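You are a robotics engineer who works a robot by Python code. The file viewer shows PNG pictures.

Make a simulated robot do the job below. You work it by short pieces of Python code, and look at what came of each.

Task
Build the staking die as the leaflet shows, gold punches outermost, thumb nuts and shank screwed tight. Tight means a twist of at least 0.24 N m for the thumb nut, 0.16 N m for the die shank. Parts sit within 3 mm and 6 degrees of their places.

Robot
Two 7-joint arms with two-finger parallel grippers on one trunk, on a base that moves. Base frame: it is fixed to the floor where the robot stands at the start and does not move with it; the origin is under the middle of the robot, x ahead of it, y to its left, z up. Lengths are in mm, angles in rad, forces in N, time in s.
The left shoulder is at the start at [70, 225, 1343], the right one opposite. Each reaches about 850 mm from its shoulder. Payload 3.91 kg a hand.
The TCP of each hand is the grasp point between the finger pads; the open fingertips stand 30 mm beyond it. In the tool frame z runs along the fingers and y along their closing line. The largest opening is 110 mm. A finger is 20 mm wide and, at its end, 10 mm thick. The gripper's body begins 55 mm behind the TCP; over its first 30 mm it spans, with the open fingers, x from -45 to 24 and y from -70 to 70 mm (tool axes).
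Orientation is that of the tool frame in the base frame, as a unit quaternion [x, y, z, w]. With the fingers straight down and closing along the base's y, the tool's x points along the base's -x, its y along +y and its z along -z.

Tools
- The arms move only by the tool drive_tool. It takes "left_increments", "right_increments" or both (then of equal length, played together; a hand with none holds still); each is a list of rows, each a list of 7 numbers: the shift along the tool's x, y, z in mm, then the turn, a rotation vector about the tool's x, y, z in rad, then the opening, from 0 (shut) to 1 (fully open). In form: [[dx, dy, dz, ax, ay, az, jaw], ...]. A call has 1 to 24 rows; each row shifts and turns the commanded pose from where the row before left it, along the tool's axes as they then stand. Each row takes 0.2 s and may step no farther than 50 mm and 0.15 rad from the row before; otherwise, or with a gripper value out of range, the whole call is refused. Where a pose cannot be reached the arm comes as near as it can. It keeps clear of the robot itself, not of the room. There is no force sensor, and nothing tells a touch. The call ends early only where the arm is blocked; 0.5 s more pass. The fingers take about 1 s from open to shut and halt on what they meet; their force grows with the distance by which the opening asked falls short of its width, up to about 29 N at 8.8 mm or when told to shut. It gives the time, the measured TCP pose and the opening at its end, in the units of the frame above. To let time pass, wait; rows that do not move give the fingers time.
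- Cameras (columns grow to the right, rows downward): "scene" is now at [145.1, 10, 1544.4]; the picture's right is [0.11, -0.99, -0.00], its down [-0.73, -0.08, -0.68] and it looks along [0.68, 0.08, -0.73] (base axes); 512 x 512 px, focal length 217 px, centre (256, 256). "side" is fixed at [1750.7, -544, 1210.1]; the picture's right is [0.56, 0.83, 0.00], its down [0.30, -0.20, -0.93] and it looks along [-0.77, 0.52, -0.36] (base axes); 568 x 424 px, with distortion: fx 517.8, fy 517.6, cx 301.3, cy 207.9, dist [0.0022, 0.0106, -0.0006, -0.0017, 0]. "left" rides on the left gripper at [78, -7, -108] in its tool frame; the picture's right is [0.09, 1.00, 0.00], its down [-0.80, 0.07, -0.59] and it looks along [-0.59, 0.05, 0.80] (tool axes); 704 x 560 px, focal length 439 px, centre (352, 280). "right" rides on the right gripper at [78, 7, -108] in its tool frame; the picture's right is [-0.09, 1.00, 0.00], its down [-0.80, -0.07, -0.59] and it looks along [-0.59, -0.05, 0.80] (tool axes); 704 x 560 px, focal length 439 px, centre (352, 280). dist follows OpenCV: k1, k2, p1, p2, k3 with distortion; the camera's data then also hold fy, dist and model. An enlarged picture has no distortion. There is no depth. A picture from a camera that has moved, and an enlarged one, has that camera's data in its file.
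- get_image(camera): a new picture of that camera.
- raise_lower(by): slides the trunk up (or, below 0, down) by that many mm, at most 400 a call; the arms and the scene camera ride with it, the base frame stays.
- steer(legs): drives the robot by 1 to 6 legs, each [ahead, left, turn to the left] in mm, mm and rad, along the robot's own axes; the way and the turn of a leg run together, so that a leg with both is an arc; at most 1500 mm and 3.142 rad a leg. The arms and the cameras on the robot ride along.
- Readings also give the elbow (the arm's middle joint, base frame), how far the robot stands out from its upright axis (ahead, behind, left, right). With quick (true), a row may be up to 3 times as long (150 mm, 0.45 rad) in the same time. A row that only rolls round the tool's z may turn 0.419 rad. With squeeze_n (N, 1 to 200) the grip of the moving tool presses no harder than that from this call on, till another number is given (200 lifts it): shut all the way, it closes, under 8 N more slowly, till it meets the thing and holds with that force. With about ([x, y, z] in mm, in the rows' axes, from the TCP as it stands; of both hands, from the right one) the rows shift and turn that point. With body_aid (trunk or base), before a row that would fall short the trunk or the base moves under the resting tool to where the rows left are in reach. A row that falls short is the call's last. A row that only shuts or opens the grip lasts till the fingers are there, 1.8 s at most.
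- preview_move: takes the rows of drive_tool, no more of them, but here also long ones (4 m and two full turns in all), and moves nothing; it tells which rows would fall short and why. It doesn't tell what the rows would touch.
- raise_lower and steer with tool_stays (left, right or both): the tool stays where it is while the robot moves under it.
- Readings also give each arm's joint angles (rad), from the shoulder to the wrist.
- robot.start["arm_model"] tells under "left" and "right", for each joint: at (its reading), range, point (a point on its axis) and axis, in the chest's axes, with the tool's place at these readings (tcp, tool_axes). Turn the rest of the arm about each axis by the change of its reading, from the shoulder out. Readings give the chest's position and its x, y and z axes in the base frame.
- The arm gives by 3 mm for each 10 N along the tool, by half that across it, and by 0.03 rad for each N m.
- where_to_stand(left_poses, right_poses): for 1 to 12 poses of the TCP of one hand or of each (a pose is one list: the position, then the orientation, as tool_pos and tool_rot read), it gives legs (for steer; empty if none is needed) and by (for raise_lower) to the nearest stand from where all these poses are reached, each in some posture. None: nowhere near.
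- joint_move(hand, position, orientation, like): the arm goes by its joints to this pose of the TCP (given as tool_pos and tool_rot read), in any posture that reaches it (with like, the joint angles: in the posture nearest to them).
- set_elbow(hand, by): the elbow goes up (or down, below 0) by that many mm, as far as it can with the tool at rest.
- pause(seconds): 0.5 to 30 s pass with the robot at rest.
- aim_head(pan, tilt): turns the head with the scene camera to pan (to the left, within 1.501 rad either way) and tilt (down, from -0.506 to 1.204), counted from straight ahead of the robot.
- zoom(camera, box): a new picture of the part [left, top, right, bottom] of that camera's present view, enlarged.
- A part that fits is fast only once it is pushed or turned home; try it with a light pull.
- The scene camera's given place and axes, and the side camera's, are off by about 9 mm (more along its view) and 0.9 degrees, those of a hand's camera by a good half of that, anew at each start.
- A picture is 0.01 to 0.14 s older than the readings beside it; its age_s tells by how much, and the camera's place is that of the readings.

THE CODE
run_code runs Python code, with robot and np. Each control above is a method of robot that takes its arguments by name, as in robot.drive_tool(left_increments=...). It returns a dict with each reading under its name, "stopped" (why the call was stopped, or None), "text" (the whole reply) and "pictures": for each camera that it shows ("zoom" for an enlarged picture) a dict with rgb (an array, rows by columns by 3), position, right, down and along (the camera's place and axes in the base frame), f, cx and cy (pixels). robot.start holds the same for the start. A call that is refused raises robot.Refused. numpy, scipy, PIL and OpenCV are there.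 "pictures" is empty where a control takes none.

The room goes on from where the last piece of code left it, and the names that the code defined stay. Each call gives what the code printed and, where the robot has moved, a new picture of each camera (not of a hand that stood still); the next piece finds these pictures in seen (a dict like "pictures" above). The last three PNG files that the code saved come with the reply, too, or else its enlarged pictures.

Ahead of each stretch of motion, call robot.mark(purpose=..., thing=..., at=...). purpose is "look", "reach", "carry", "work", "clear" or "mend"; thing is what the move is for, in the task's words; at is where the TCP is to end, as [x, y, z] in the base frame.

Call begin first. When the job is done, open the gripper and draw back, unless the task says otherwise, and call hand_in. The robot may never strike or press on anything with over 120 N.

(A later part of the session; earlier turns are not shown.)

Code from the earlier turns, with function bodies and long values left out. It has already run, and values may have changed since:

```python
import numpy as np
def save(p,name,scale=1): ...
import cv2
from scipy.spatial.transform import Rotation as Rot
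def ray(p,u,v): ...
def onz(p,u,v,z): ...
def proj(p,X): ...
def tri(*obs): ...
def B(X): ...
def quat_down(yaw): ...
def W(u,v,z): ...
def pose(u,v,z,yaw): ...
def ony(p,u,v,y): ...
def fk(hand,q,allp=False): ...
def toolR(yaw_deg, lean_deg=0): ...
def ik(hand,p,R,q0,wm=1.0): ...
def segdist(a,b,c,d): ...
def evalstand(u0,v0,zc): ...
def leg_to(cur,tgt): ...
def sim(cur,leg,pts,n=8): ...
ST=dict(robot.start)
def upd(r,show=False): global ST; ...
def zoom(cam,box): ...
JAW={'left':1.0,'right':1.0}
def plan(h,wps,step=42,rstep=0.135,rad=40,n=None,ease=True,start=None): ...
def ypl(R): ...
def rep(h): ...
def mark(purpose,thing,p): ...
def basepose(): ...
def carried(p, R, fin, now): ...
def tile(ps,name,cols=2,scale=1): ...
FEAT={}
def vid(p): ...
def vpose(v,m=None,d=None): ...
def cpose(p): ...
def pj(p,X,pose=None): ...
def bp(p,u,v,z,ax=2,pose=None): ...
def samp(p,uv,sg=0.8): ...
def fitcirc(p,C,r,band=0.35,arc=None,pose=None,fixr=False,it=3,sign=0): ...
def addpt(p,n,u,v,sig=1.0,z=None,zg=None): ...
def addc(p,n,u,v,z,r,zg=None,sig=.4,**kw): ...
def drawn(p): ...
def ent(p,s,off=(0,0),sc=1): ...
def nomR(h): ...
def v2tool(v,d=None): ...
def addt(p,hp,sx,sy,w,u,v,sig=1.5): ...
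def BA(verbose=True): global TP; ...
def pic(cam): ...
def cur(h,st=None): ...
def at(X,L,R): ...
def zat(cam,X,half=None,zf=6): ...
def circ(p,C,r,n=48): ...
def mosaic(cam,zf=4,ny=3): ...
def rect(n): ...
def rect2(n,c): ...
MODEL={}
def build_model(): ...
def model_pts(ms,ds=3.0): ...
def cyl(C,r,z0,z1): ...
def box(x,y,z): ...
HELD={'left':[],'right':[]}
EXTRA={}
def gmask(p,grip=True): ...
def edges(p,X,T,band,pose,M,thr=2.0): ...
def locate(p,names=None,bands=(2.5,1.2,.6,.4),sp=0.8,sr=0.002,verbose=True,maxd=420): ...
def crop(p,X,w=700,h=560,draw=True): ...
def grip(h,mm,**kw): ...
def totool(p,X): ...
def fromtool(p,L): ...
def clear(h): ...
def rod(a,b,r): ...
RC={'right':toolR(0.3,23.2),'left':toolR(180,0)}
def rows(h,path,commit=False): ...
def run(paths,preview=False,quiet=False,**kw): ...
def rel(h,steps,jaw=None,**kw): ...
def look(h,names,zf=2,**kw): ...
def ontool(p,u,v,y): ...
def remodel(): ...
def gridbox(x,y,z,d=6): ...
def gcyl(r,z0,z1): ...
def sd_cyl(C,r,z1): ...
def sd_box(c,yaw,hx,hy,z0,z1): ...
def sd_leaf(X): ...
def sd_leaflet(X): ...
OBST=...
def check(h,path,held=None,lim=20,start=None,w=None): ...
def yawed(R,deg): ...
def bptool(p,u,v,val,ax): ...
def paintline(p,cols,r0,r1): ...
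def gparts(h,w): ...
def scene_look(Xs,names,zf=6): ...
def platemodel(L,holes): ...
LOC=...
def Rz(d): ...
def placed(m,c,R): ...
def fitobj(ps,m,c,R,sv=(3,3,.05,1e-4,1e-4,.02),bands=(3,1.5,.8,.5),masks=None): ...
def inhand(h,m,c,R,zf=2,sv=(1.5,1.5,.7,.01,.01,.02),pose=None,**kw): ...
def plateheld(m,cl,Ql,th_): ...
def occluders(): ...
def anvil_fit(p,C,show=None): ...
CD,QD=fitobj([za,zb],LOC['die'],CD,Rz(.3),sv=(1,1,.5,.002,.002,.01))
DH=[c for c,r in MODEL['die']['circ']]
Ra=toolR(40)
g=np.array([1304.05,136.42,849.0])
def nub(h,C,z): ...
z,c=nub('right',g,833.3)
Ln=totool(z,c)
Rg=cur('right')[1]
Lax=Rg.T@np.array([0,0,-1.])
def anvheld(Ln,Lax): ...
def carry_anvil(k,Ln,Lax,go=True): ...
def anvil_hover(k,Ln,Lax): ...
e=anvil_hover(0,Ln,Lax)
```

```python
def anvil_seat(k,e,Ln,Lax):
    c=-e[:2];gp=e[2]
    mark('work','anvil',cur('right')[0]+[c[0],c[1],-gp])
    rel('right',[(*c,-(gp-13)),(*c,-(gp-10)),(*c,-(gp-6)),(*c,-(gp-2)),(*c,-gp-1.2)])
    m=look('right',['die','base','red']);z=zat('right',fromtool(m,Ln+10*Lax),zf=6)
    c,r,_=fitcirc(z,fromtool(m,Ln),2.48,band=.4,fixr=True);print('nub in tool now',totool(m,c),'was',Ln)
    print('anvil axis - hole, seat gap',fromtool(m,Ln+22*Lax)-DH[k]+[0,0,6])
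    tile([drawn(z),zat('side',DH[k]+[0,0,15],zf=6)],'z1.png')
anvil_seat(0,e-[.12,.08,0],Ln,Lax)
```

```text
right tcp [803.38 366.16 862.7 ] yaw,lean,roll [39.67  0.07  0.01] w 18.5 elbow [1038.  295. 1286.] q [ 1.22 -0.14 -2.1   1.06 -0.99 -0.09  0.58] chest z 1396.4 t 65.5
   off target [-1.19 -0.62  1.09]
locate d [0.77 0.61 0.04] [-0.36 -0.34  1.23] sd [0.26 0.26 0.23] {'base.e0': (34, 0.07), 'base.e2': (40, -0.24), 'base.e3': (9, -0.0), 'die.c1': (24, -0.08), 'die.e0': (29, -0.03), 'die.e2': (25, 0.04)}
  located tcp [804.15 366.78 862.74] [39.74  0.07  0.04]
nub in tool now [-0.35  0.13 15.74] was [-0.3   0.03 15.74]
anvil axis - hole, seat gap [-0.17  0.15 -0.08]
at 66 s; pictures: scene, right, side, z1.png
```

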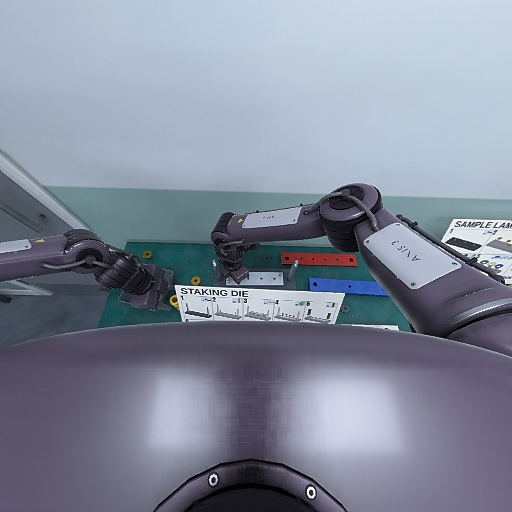

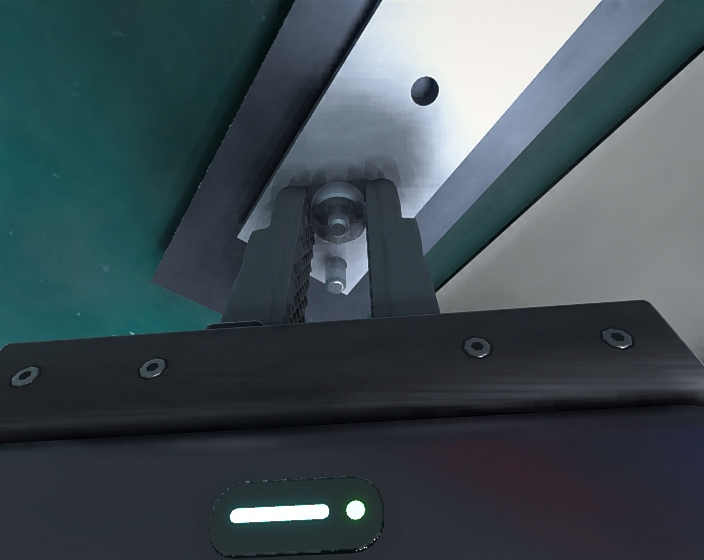

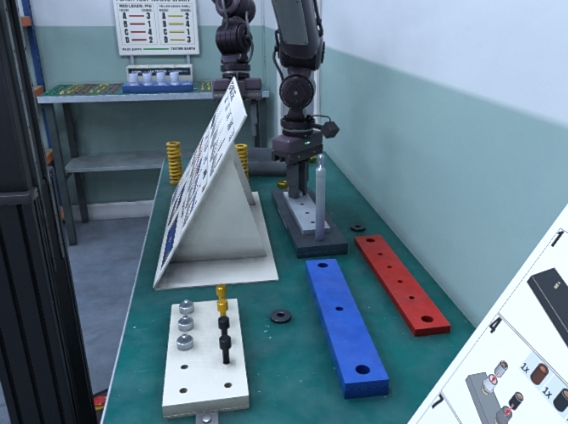

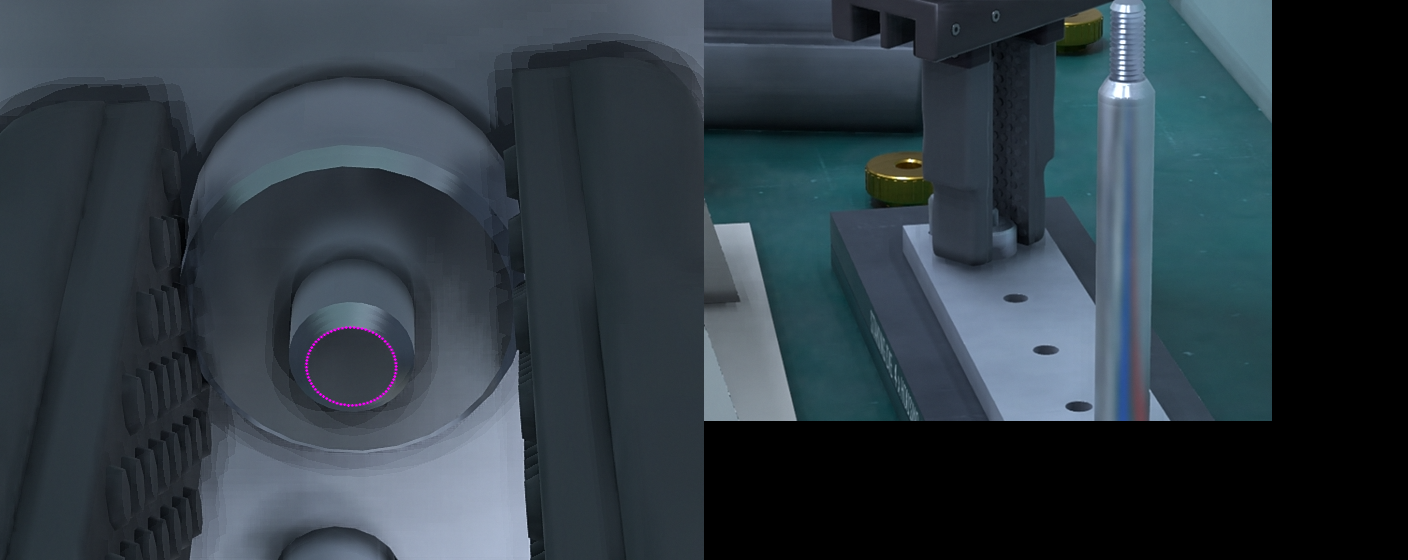

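```python
def anvil_placed(k):
    OBST['anvD%d'%k]=lambda X,k=k:np.minimum(sd_cyl(DH[k],10,841.2)(X),sd_cyl(DH[k],3.5,847.2)(X));EXTRA['anvD%d'%k]=cyl(DH[k],11,831,848);HELD['right']=[]
def to_rack(g,Rg,jaw,thing,rel_jaw,pre=1.2,lift=100,zt=1030):
    p,R=cur('right');j=rel_jaw/110
    mark('clear',thing[0],p+[0,0,lift]);grip('right',rel_jaw);p,R=cur('right')
    wp=[(p+[0,0,lift],R),((max(p[0]+15,905),372,zt+5),R)] if p[0]<890 else [(np.r_[p[:2],zt+8],R)]
    P=plan('right',wp+[((1080,372,zt),R,jaw),((max(g[0]-50,1185),285,985),Rg),(g+[0,0,60],Rg),(g,Rg,jaw)],rad=[35,45,60,70,30] if len(wp)==2 else [35,60,70,30],step=46)
    check('right',P,lim=14);mark('reach',thing[1],g);run({'right':P})
def anvil_pre(i):
    m=look('right',['rack'],bands=(3.5,2,1,.5,.4));z,c=nub('right',FEAT['anv%d'%i],833.3);print('expected',FEAT['anv%d'%i]);save(drawn(z),'z1.png');return c
anvil_placed(0);MODEL['rack']['circ'].append((np.array([1304.3,136.2,817.33]),4.2))
to_rack(np.r_[FEAT['anv3'][:2],866.0],Ra,34,('anvil','anvil'),31);c=anvil_pre(3)
save(zat('side',DH[0]+[0,0,15],zf=6),'z2.png',1.5)
```

```text
right width 30.4 t 66.3
18 rows; near: fing-anvD0 4.6@0, fing-die 8.3@0, body-postA 8.9@0, fing-anv3 11.1@17, fing-anv2 13.1@17
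right tcp [1263.33  137.19  865.41] yaw,lean,roll [40.08  0.15 -0.02] w 34.5 elbow [1395.   34. 1375.] q [ 1.19  1.54 -2.35  1.99 -0.44 -0.39 -0.5 ] chest z 1392.9 t 71.6
   off target [-0.94 -0.14 -0.59]
locate d [-0.58  0.07  0.02] [0.01 1.3  2.12] sd [0.31 0.31 0.22] {'rack.c2': (24, -0.19), 'rack.e0': (42, 0.01), 'rack.e2': (41, -0.01), 'rack.e3': (8, 0.01)}
  located tcp [1262.75  137.26  865.44] [40.2   0.21 -0.07]
nub [1264.36  137.18  833.3 ] 2.49 0.011 in tool [ 1.3   1.13 32.13]
expected [1264.27  137.33  833.33]
at 72 s; pictures: scene, right, side, z1.png, z2.png
```

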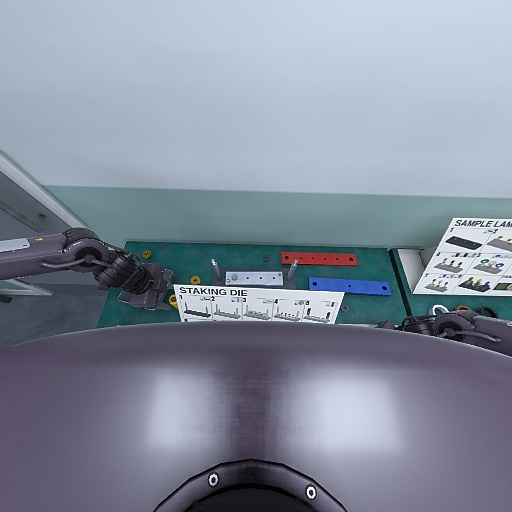

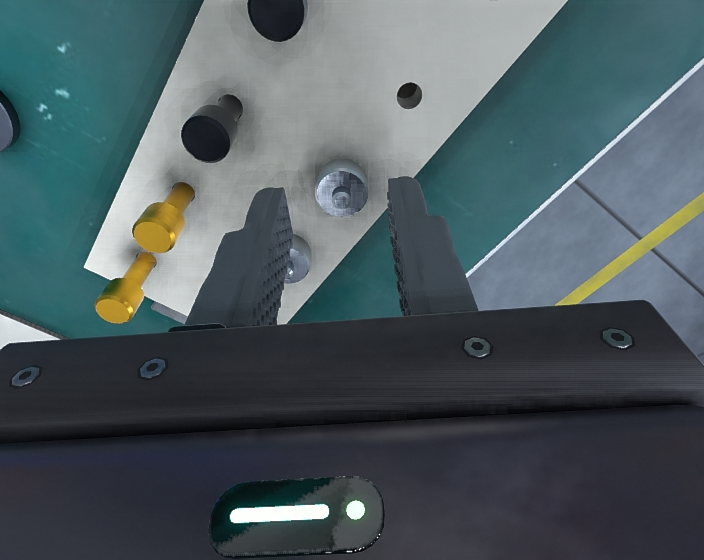

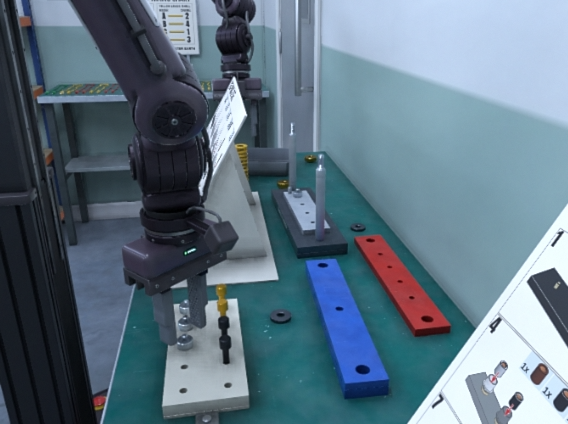

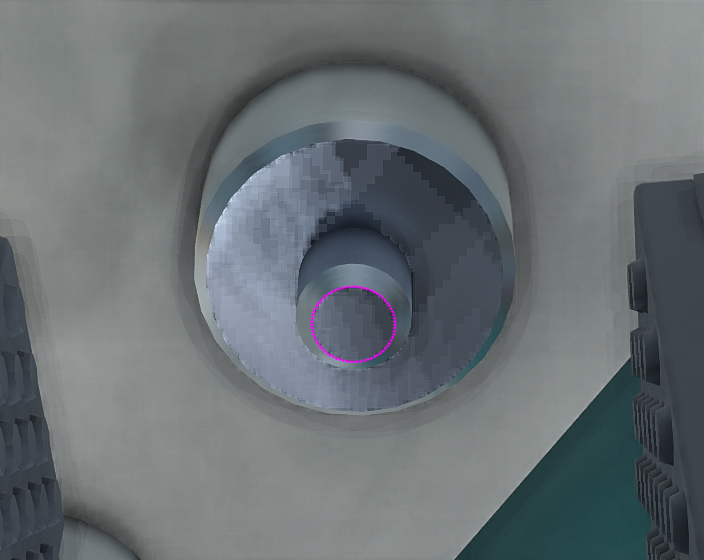

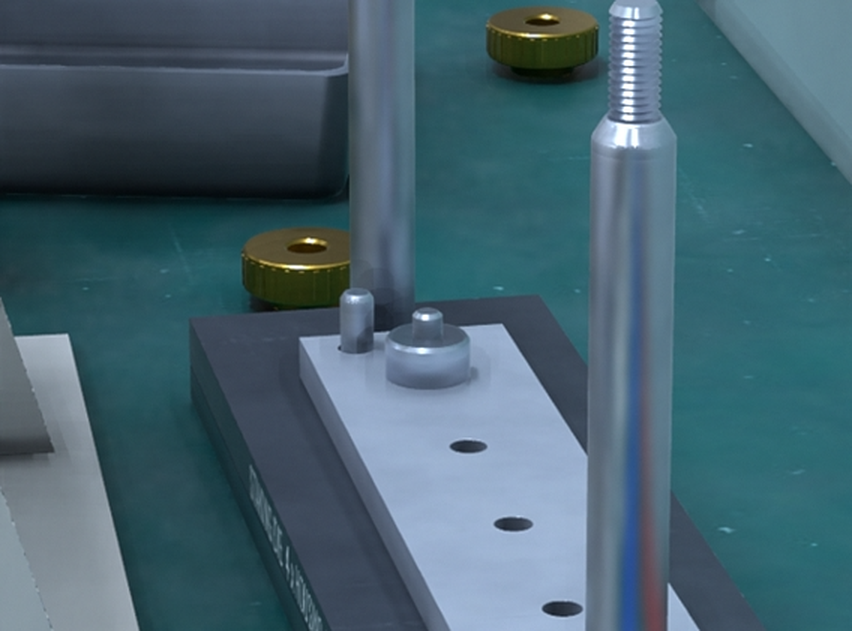

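```python
def anvil_grab(i,c):
    global Ln,Lax
    p,R=cur('right');g=np.r_[c[:2],849.0];j=JAW['right'];mark('reach','anvil',g)
    run({'right':[(g+[0,0,9],R,j),(g+[0,0,2],R,j),(g,R,j),(g,R,0)]},quiet=True);print('width',ST['right_gripper_width'])
    m=look('right',['rack']);z,c=nub('right',g,833.3);Ln=totool(z,c);Lax=cur('right')[1].T@np.array([0,0,-1.])
    assert 17.5<ST['right_gripper_width']<20 and np.abs(Ln[:2]).max()<2.5
    del OBST['anv%d'%i];MODEL['rack']['circ'].append((np.r_[FEAT['anv%d'%i][:2],817.33],4.1))
anvil_grab(3,c);carry_anvil(1,Ln,Lax);e=anvil_hover(1,Ln,Lax)
```

```text
width 18.6
locate d [-0.84  0.6   0.54] [0.23 0.79 0.62] sd [0.24 0.28 0.18] {'rack.c1': (8, -0.06), 'rack.c2': (16, 0.01), 'rack.e0': (33, 0.02), 'rack.e2': (42, -0.0)}
  located tcp [1265.03  136.46  849.55] [40.26  0.31 -0.2 ]
nub [1264.8   137.02  833.3 ] 3.01 0.039 in tool [ 0.28 -0.52 16.25]
18 rows; near: held-rack -0.8@0, held-die 6.1@17, fing-rack 10.3@0, fing-anv2 11.2@0
right tcp [852.93 366.01 879.34] yaw,lean,roll [40.16  0.17 -0.02] w 18.6 elbow [1092.  304. 1294.] q [ 1.24  0.05 -2.04  1.26 -1.02 -0.17  0.54] chest z 1400.5 t 78.3
   off target [ 0.69 -0.1   1.01]
right axis-to-leaflet: upper 241 fore 151 wrist 118 wrist5 [ 859.  374. 1146.]
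locate d [ 0.45  0.72 -0.15] [1.13 0.25 2.5 ] sd [0.27 0.28 0.23] {'base.e0': (34, -0.01), 'base.e2': (55, 0.04), 'die.c2': (24, -0.08), 'die.e0': (36, 0.02), 'die.e2': (44, -0.05)}
  located tcp [853.38 366.73 879.19] [40.31  0.14 -0.07]
nub in tool now [-0.15  0.03 16.25] was [ 0.28 -0.52 16.25]
anvil axis - hole, seat gap [ 1.27  0.63 15.86]
at 78 s; pictures: scene, right, side, z1.png, z3.png, z2.png
```

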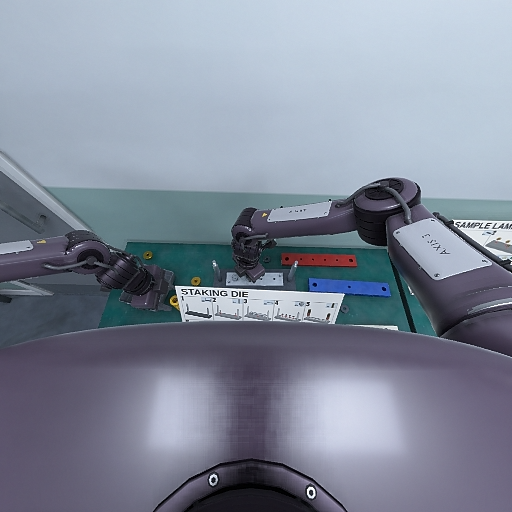

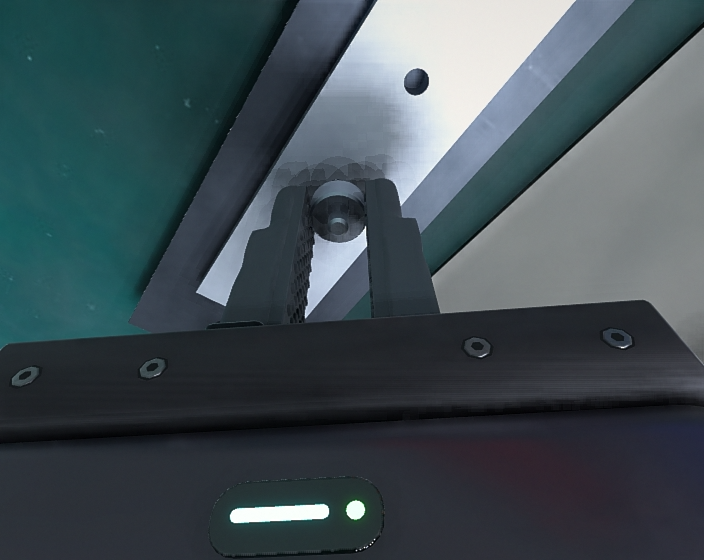

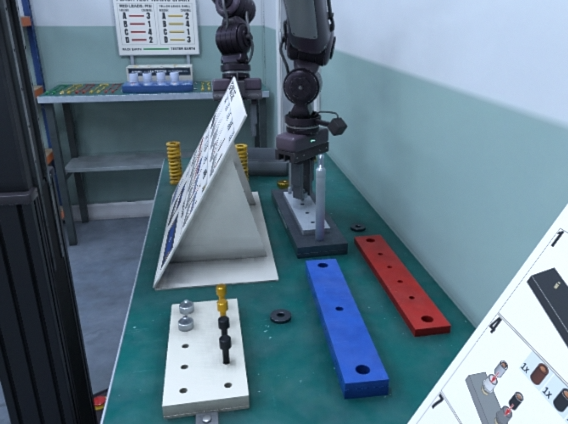

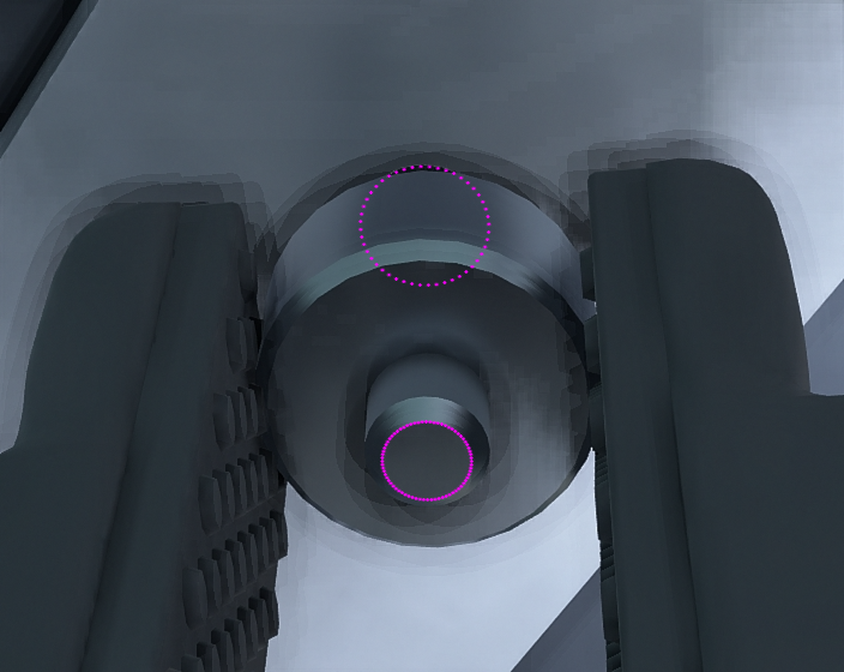

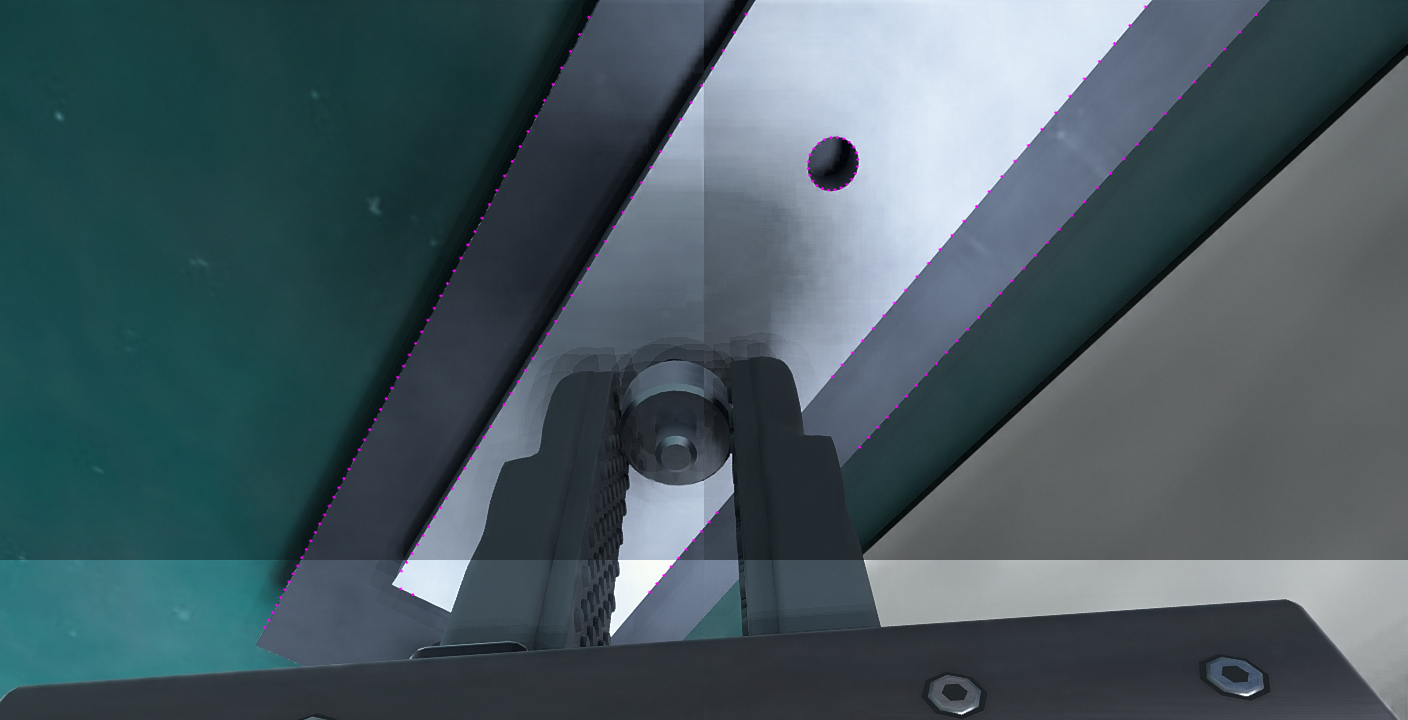

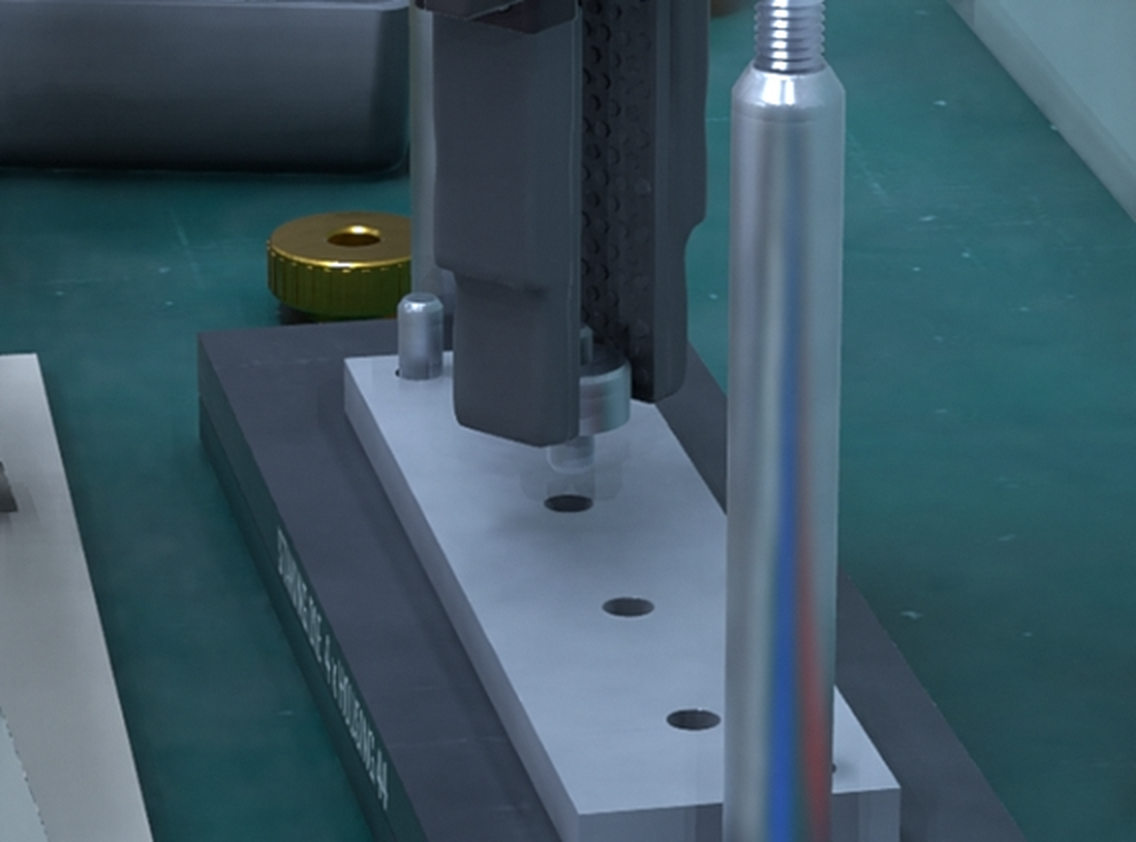

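```python
def nub(h,C,z):
    p=zat(h,np.r_[C[:2],z-6],zf=6);best=None
    for dx in (-1.2,0,1.2):
        for dy in (-1.2,0,1.2):
            p['_dr']=[];c,r,e=fitcirc(p,np.r_[C[0]+dx,C[1]+dy,z],2.48,band=.35,fixr=True)
            if best is None or e<best[1]: best=(c,e,p['_dr'])
    c,e,p['_dr']=best;print('nub',c,round(e,3),'in tool',totool(p,c));return p,c
def anvil_hover(k):
    global Ln
    m=look('right',['die','base','red'],bands=(3.5,2,1,.5,.4));X=fromtool(m,Ln);z,c=nub('right',X,X[2]);Ln=totool(m,c)
    e=fromtool(m,Ln+22*Lax)-DH[k]+[0,0,6];print('anvil axis - hole, seat gap',e)
    tile([cv2.resize(drawn(m)[:720],None,fx=.58,fy=.58,interpolation=cv2.INTER_AREA),zat('side',DH[k]+[0,0,15],zf=6)],'z1.png');return e
Ln=np.array([-.15,.03,16.25]);t,R=cur('right');e=t+R@(Ln+22*Lax)-DH[1]+[0,0,6];print(e)
anvil_seat(1,e,Ln,Lax)
```

```text
[ 1.3  -0.06 15.86]
right tcp [852.13 365.49 864.7 ] yaw,lean,roll [40.24  0.15 -0.02] w 18.6 elbow [1086.  300. 1283.] q [ 1.21  0.02 -2.05  1.2  -0.99 -0.17  0.51] chest z 1400.6 t 79.7
   off target [ 0.06 -1.3   2.57]
locate d [ 0.01  0.87 -1.82] [2.11 0.18 1.87] sd [0.27 0.25 0.24] {'base.e0': (34, -0.04), 'base.e2': (49, 0.01), 'die.c2': (24, -0.1), 'die.e0': (31, 0.0), 'die.e2': (41, -0.03)}
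  located tcp [852.15 366.37 862.88] [40.34  0.08 -0.12]
nub in tool now [-0.07 -0.13 16.25] was [-0.15  0.03 16.25]
anvil axis - hole, seat gap [ 0.09 -0.38 -0.45]
at 80 s; pictures: scene, right, side, z1.png
```

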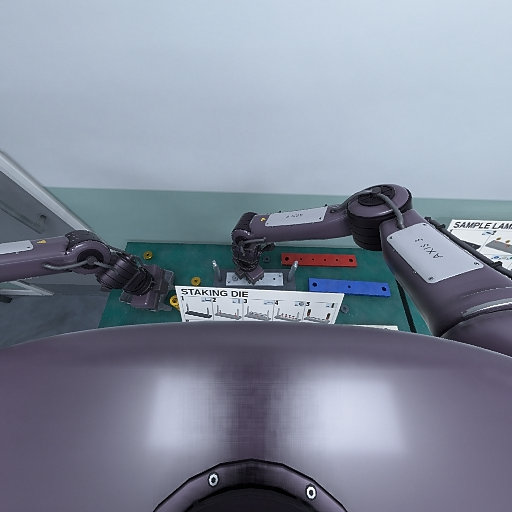

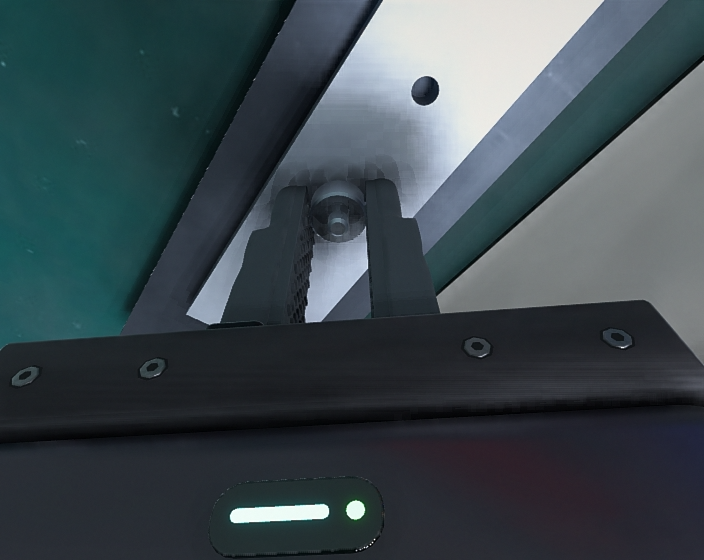

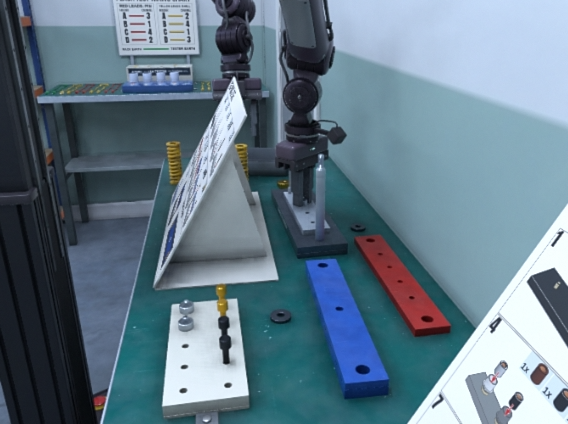

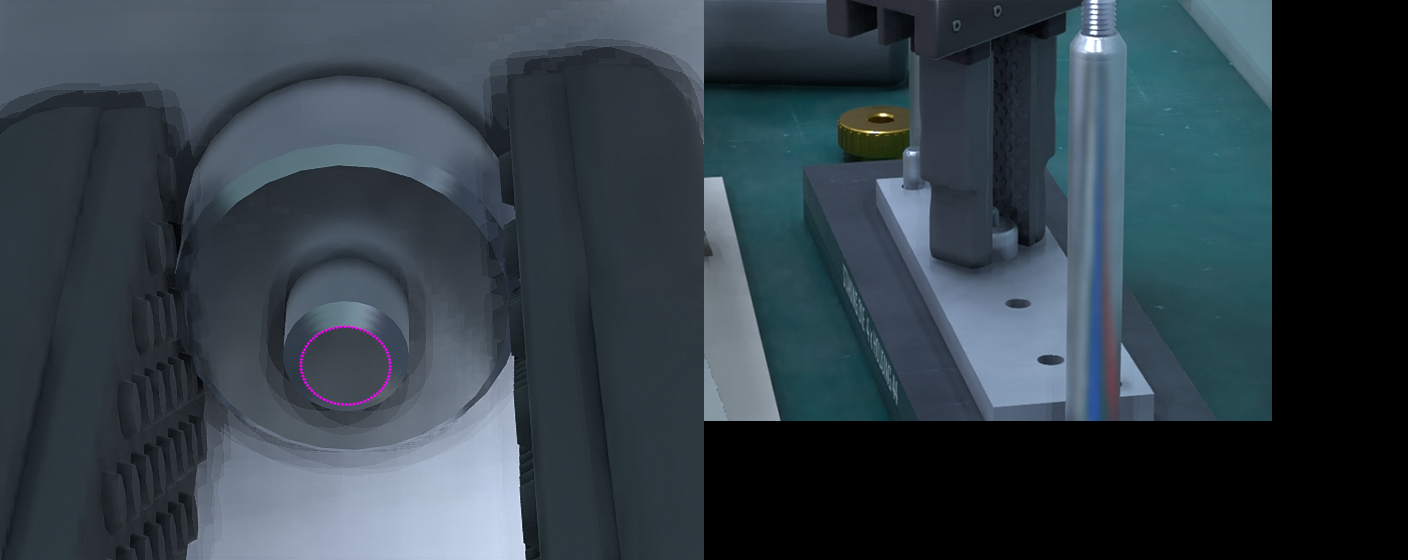

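```python
def carry_anvil(k,Ln,Lax,go=True):
    HELD['right']=[anvheld(Ln,Lax)]
    p,R=cur('right');hov=at(DH[k]+[0,0,15],Ln+16*Lax,R)
    P=plan('right',[(p+[0,0,60],R),((max(p[0]-40,1185),300,1000),R),((1080,372,1046),R),((hov[0]-(4 if k==3 else 0),370,1056),R),(hov+[0,0,90],R),(hov,R)],rad=[22,70,50,35,20],step=46)
    check('right',P,HELD['right'][0],w=19,lim=16)
    if go:
        mark('carry','anvil',hov-[0,0,15]);run({'right':P});clear('right')
anvil_placed(1)
to_rack(np.r_[FEAT['anv2'][:2],866.0],Ra,34,('anvil','anvil'),31);c=anvil_pre(2)
assert np.linalg.norm((c-FEAT['anv2'])[:2])<1.5
anvil_grab(2,c);carry_anvil(2,Ln,Lax);e=anvil_hover(2)
```

```text
right width 30.5 t 80.7
17 rows; near: fing-anvD1 5.0@0, fing-die 9.2@0, fing-anv2 11.1@16, fing-anv1 13.2@16
right tcp [1225.62  136.63  866.88] yaw,lean,roll [39.75 -0.16  0.02] w 33.6 elbow [1393.   55. 1357.] q [ 1.22  1.48 -2.4   2.06 -0.45 -0.49 -0.4 ] chest z 1387.5 t 84.6
   off target [ 1.12 -1.51  0.88]
locate d [-0.77 -0.19 -1.03] [-0.09  1.02  1.05] sd [0.29 0.31 0.2 ] {'rack.c3': (15, -0.1), 'rack.e0': (43, -0.04), 'rack.e2': (28, -0.0), 'rack.e3': (7, 0.03)}
  located tcp [1224.85  136.45  865.85] [39.81 -0.11 -0.01]
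nub [1224.37  137.89  833.3 ] 0.008 in tool [ 0.49 -1.41 32.55]
expected [1224.5   138.14  833.33]
width 18.3
locate d [-0.53  0.64  0.11] [0.57 1.34 0.59] sd [0.25 0.28 0.16] {'rack.c2': (7, -0.01), 'rack.c3': (15, -0.09), 'rack.e0': (32, -0.01), 'rack.e2': (29, 0.0), 'rack.e3': (11, 0.02)}
  located tcp [1224.52  137.61  848.48] [39.81 -0.05  0.01]
nub [1224.08  137.44  833.3 ] 0.006 in tool [-0.47 -0.15 15.18]
17 rows; near: held-rack -0.6@0, held-die 6.1@16, fing-rack 9.6@0, fing-anv1 11.1@0
right tcp [900.82 368.59 875.88] yaw,lean,roll [39.79 -0.47 -0.15] w 18.3 elbow [1137.  305. 1301.] q [ 1.31  0.18 -2.08  1.41 -0.98 -0.18  0.55] chest z 1388.2 t 91.3
   off target [ 0.36  1.44 -1.38]
right axis-to-leaflet: upper 250 fore 150 wrist 120 wrist5 [ 907.  374. 1143.]
locate d [-0.38 -0.12  0.17] [0.15 0.92 1.7 ] sd [0.28 0.28 0.24] {'base.e0': (34, -0.01), 'base.e2': (52, 0.02), 'die.c3': (24, -0.09), 'die.e0': (28, 0.02), 'die.e1': (6, -0.0), 'die.e2': (42, -0.03)}
  located tcp [900.44 368.47 876.05] [39.89 -0.44 -0.19]
nub [900.07 368.22 860.87] 0.009 in tool [-0.55  0.   15.18]
anvil axis - hole, seat gap [ 0.12  1.4  13.79]
at 91 s; pictures: scene, right, side, z1.png
```

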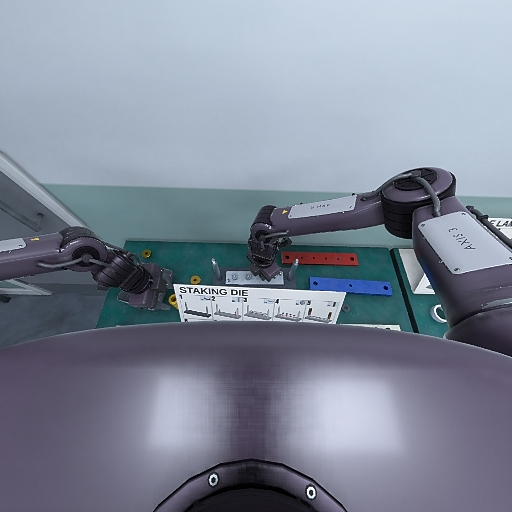

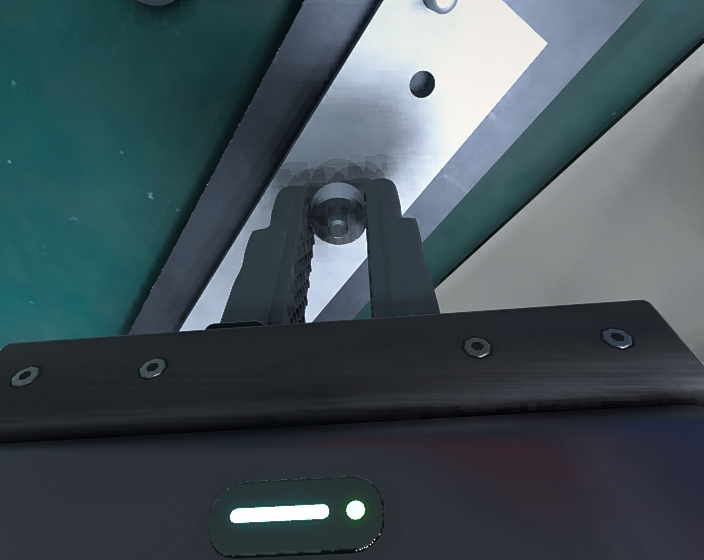

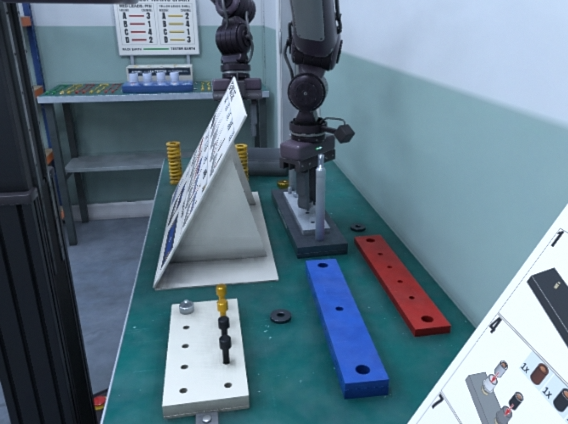

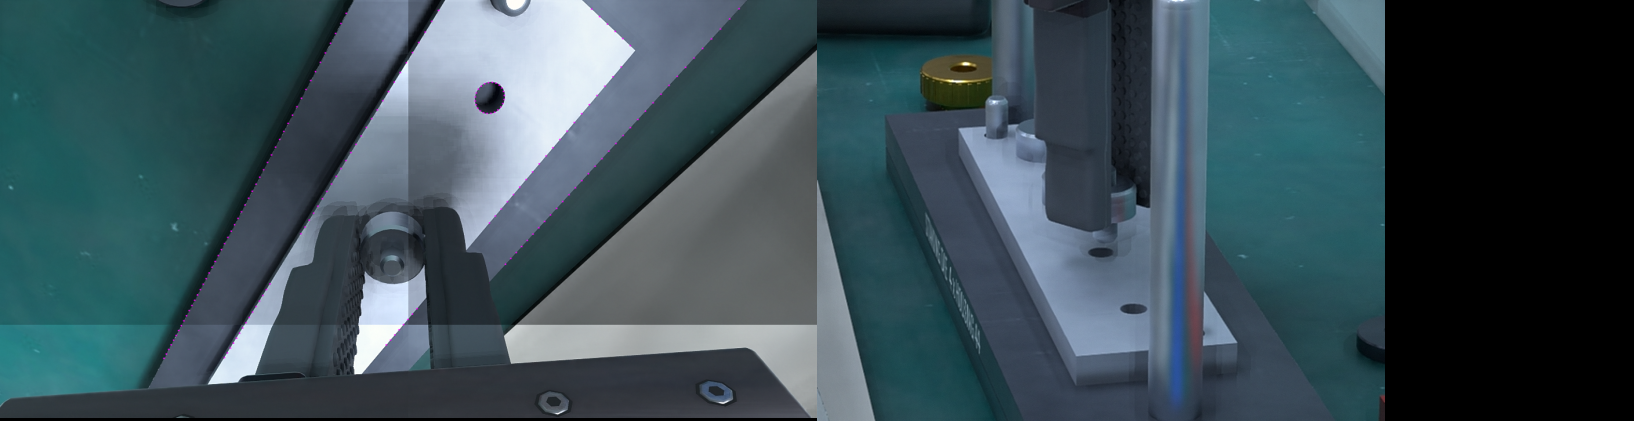

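```python
def anvil_seat(k,e,Ln,Lax):
    c=-e[:2];gp=e[2]
    mark('work','anvil',cur('right')[0]+[c[0],c[1],-gp])
    rel('right',[(*c,-(gp-12.5)),(*c,-(gp-10)),(*c,-(gp-6)),(*c,-(gp-2)),(*c,-gp-0.9)],quiet=True)
    m=look('right',['die','base','red']);X=fromtool(m,Ln);z,c=nub('right',X,X[2]);L2=totool(m,c)
    e=fromtool(m,L2+22*Lax)-DH[k]+[0,0,6];print('seated: anvil axis - hole, gap',e,'slip',L2-Ln)
    tile([drawn(z),zat('side',DH[k]+[0,0,15],zf=6)],'z2.png',scale=.7)
    assert abs(e[2])<.8 and np.abs(e[:2]).max()<.8 and np.abs(L2-Ln).max()<.7
anvil_seat(2,e,Ln,Lax);anvil_placed(2)
to_rack(np.r_[FEAT['anv1'][:2],866.0],Ra,34,('anvil','anvil'),31);c=anvil_pre(1)
assert np.linalg.norm((c-FEAT['anv1'])[:2])<1.5
anvil_grab(1,c);carry_anvil(3,Ln,Lax,go=False)
```

```text
locate d [ 0.51 -0.01  0.39] [0.4  0.15 1.71] sd [0.26 0.25 0.21] {'base.e0': (34, -0.02), 'base.e2': (49, 0.02), 'die.c3': (24, -0.09), 'die.e0': (24, 0.02), 'die.e1': (6, 0.01), 'die.e2': (39, -0.03)}
  located tcp [900.49 367.01 862.26] [39.95 -0.41 -0.12]
nub [900.25 366.8  847.08] 0.007 in tool [-0.43  0.04 15.18]
seated: anvil axis - hole, gap [ 0.31 -0.05 -0.01] slip [0.12 0.03 0.  ]
right width 30.3 t 93.4
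16 rows; near: fing-anvD2 4.4@0, fing-die 10.1@0, fing-anv1 11.1@15
right tcp [1184.99  139.67  866.59] yaw,lean,roll [39.92 -0.03 -0.19] w 34.6 elbow [1385.   75. 1342.] q [ 1.07  1.39 -2.24  2.12 -0.5  -0.58 -0.29] chest z 1385.2 t 97.8
   off target [0.37 0.88 0.59]
locate d [-1.32 -1.31  0.71] [-1.66  1.59 -0.53] sd [0.33 0.31 0.2 ] {'rack.c4': (16, -0.17), 'rack.e0': (29, -0.01), 'rack.e2': (14, 0.0), 'rack.e3': (17, 0.02)}
  located tcp [1183.67  138.36  867.3 ] [39.89  0.1  -0.17]
nub [1184.41  138.68  833.3 ] 0.008 in tool [ 0.83  0.33 34.  ]
expected [1184.63  138.79  833.33]
width 18.6
locate d [-0.17 -0.11 -0.12] [-0.08  0.71  0.6 ] sd [0.28 0.29 0.15] {'rack.c3': (6, -0.04), 'rack.c4': (14, -0.13), 'rack.e0': (26, -0.01), 'rack.e2': (15, -0.01), 'rack.e3': (13, 0.2)}
  located tcp [1184.35  139.27  848.87] [39.99 -0.03  0.1 ]
nub [1184.22  139.16  833.3 ] 0.006 in tool [-0.18 -0.02 15.57]
16 rows; near: held-rack -0.7@0, held-die 6.1@15, fing-rack 9.8@0, body-postB 10.4@15, held-dowB 11.4@15, fing-dowB 11.9@15
at 100 s; pictures: scene, right, side, z2.png, z1.png
```

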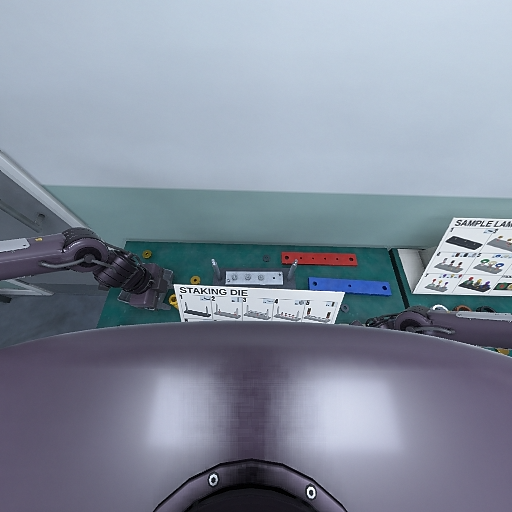

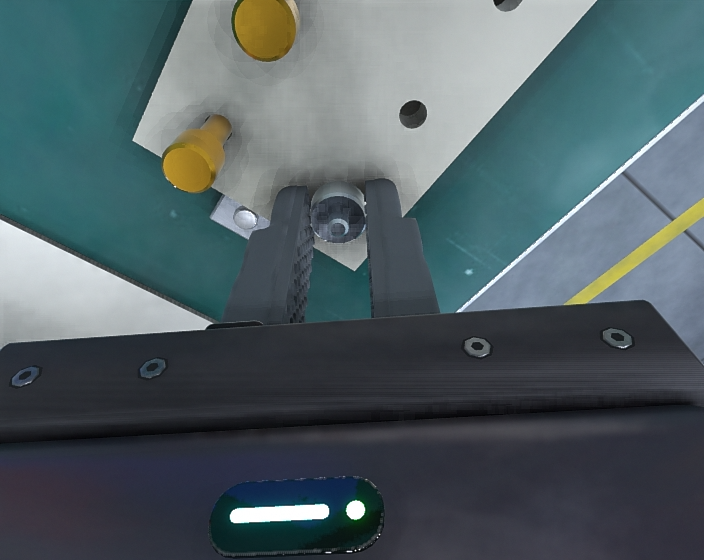

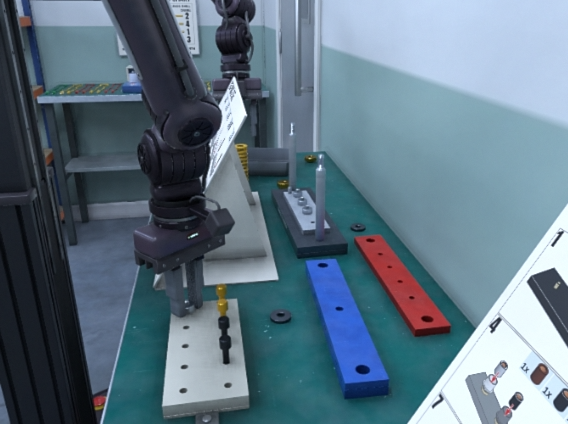

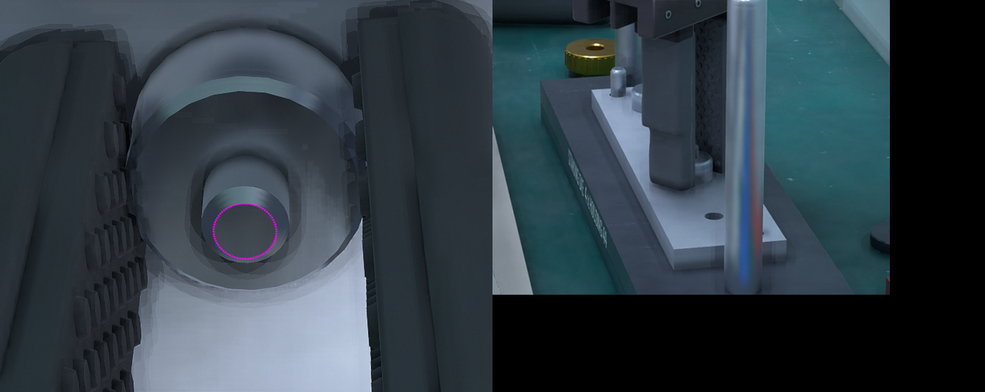

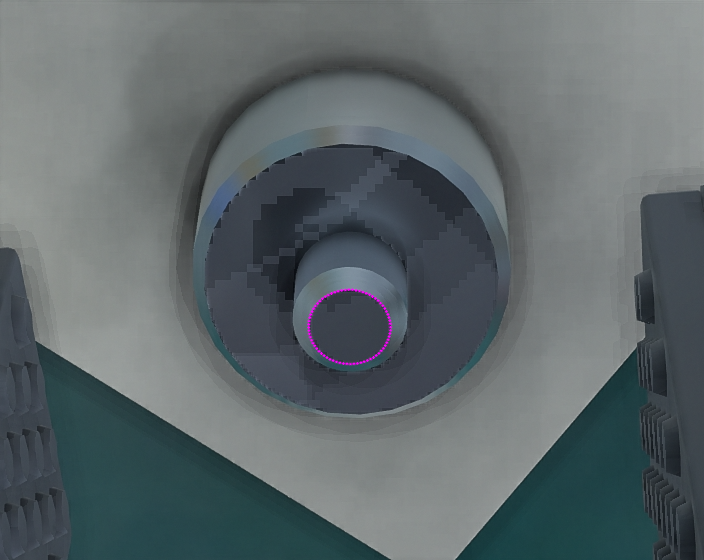

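```python
carry_anvil(3,Ln,Lax);e=anvil_hover(3)
```

```text
16 rows; near: held-rack -0.7@0, held-die 6.1@15, fing-rack 9.8@0, body-postB 10.4@15, held-dowB 11.4@15, fing-dowB 11.9@15
right tcp [946.95 367.22 877.42] yaw,lean,roll [39.8   0.02  0.06] w 18.6 elbow [1180.  290. 1297.] q [ 1.25  0.34 -2.01  1.47 -0.99 -0.25  0.42] chest z 1395.2 t 103.9
   off target [-1.19 -0.17 -0.24]
right axis-to-leaflet: upper 252 fore 155 wrist 124 wrist5 [ 956.  379. 1140.]
locate d [ 0.45 -0.16 -1.12] [ 0.7  -0.18  3.31] sd [0.27 0.29 0.24] {'base.e0': (10, -0.03), 'base.e2': (54, -0.0), 'die.c3': (5, 0.02), 'die.e0': (14, 0.01), 'die.e1': (16, -0.0), 'die.e2': (39, -0.02)}
  located tcp [947.4  367.06 876.31] [39.99 -0.01  0.04]
nub [947.46 366.86 860.73] 0.011 in tool [-0.08  0.18 15.57]
anvil axis - hole, seat gap [-0.57 -0.4  13.64]
at 104 s; pictures: scene, right, side, z1.png
```

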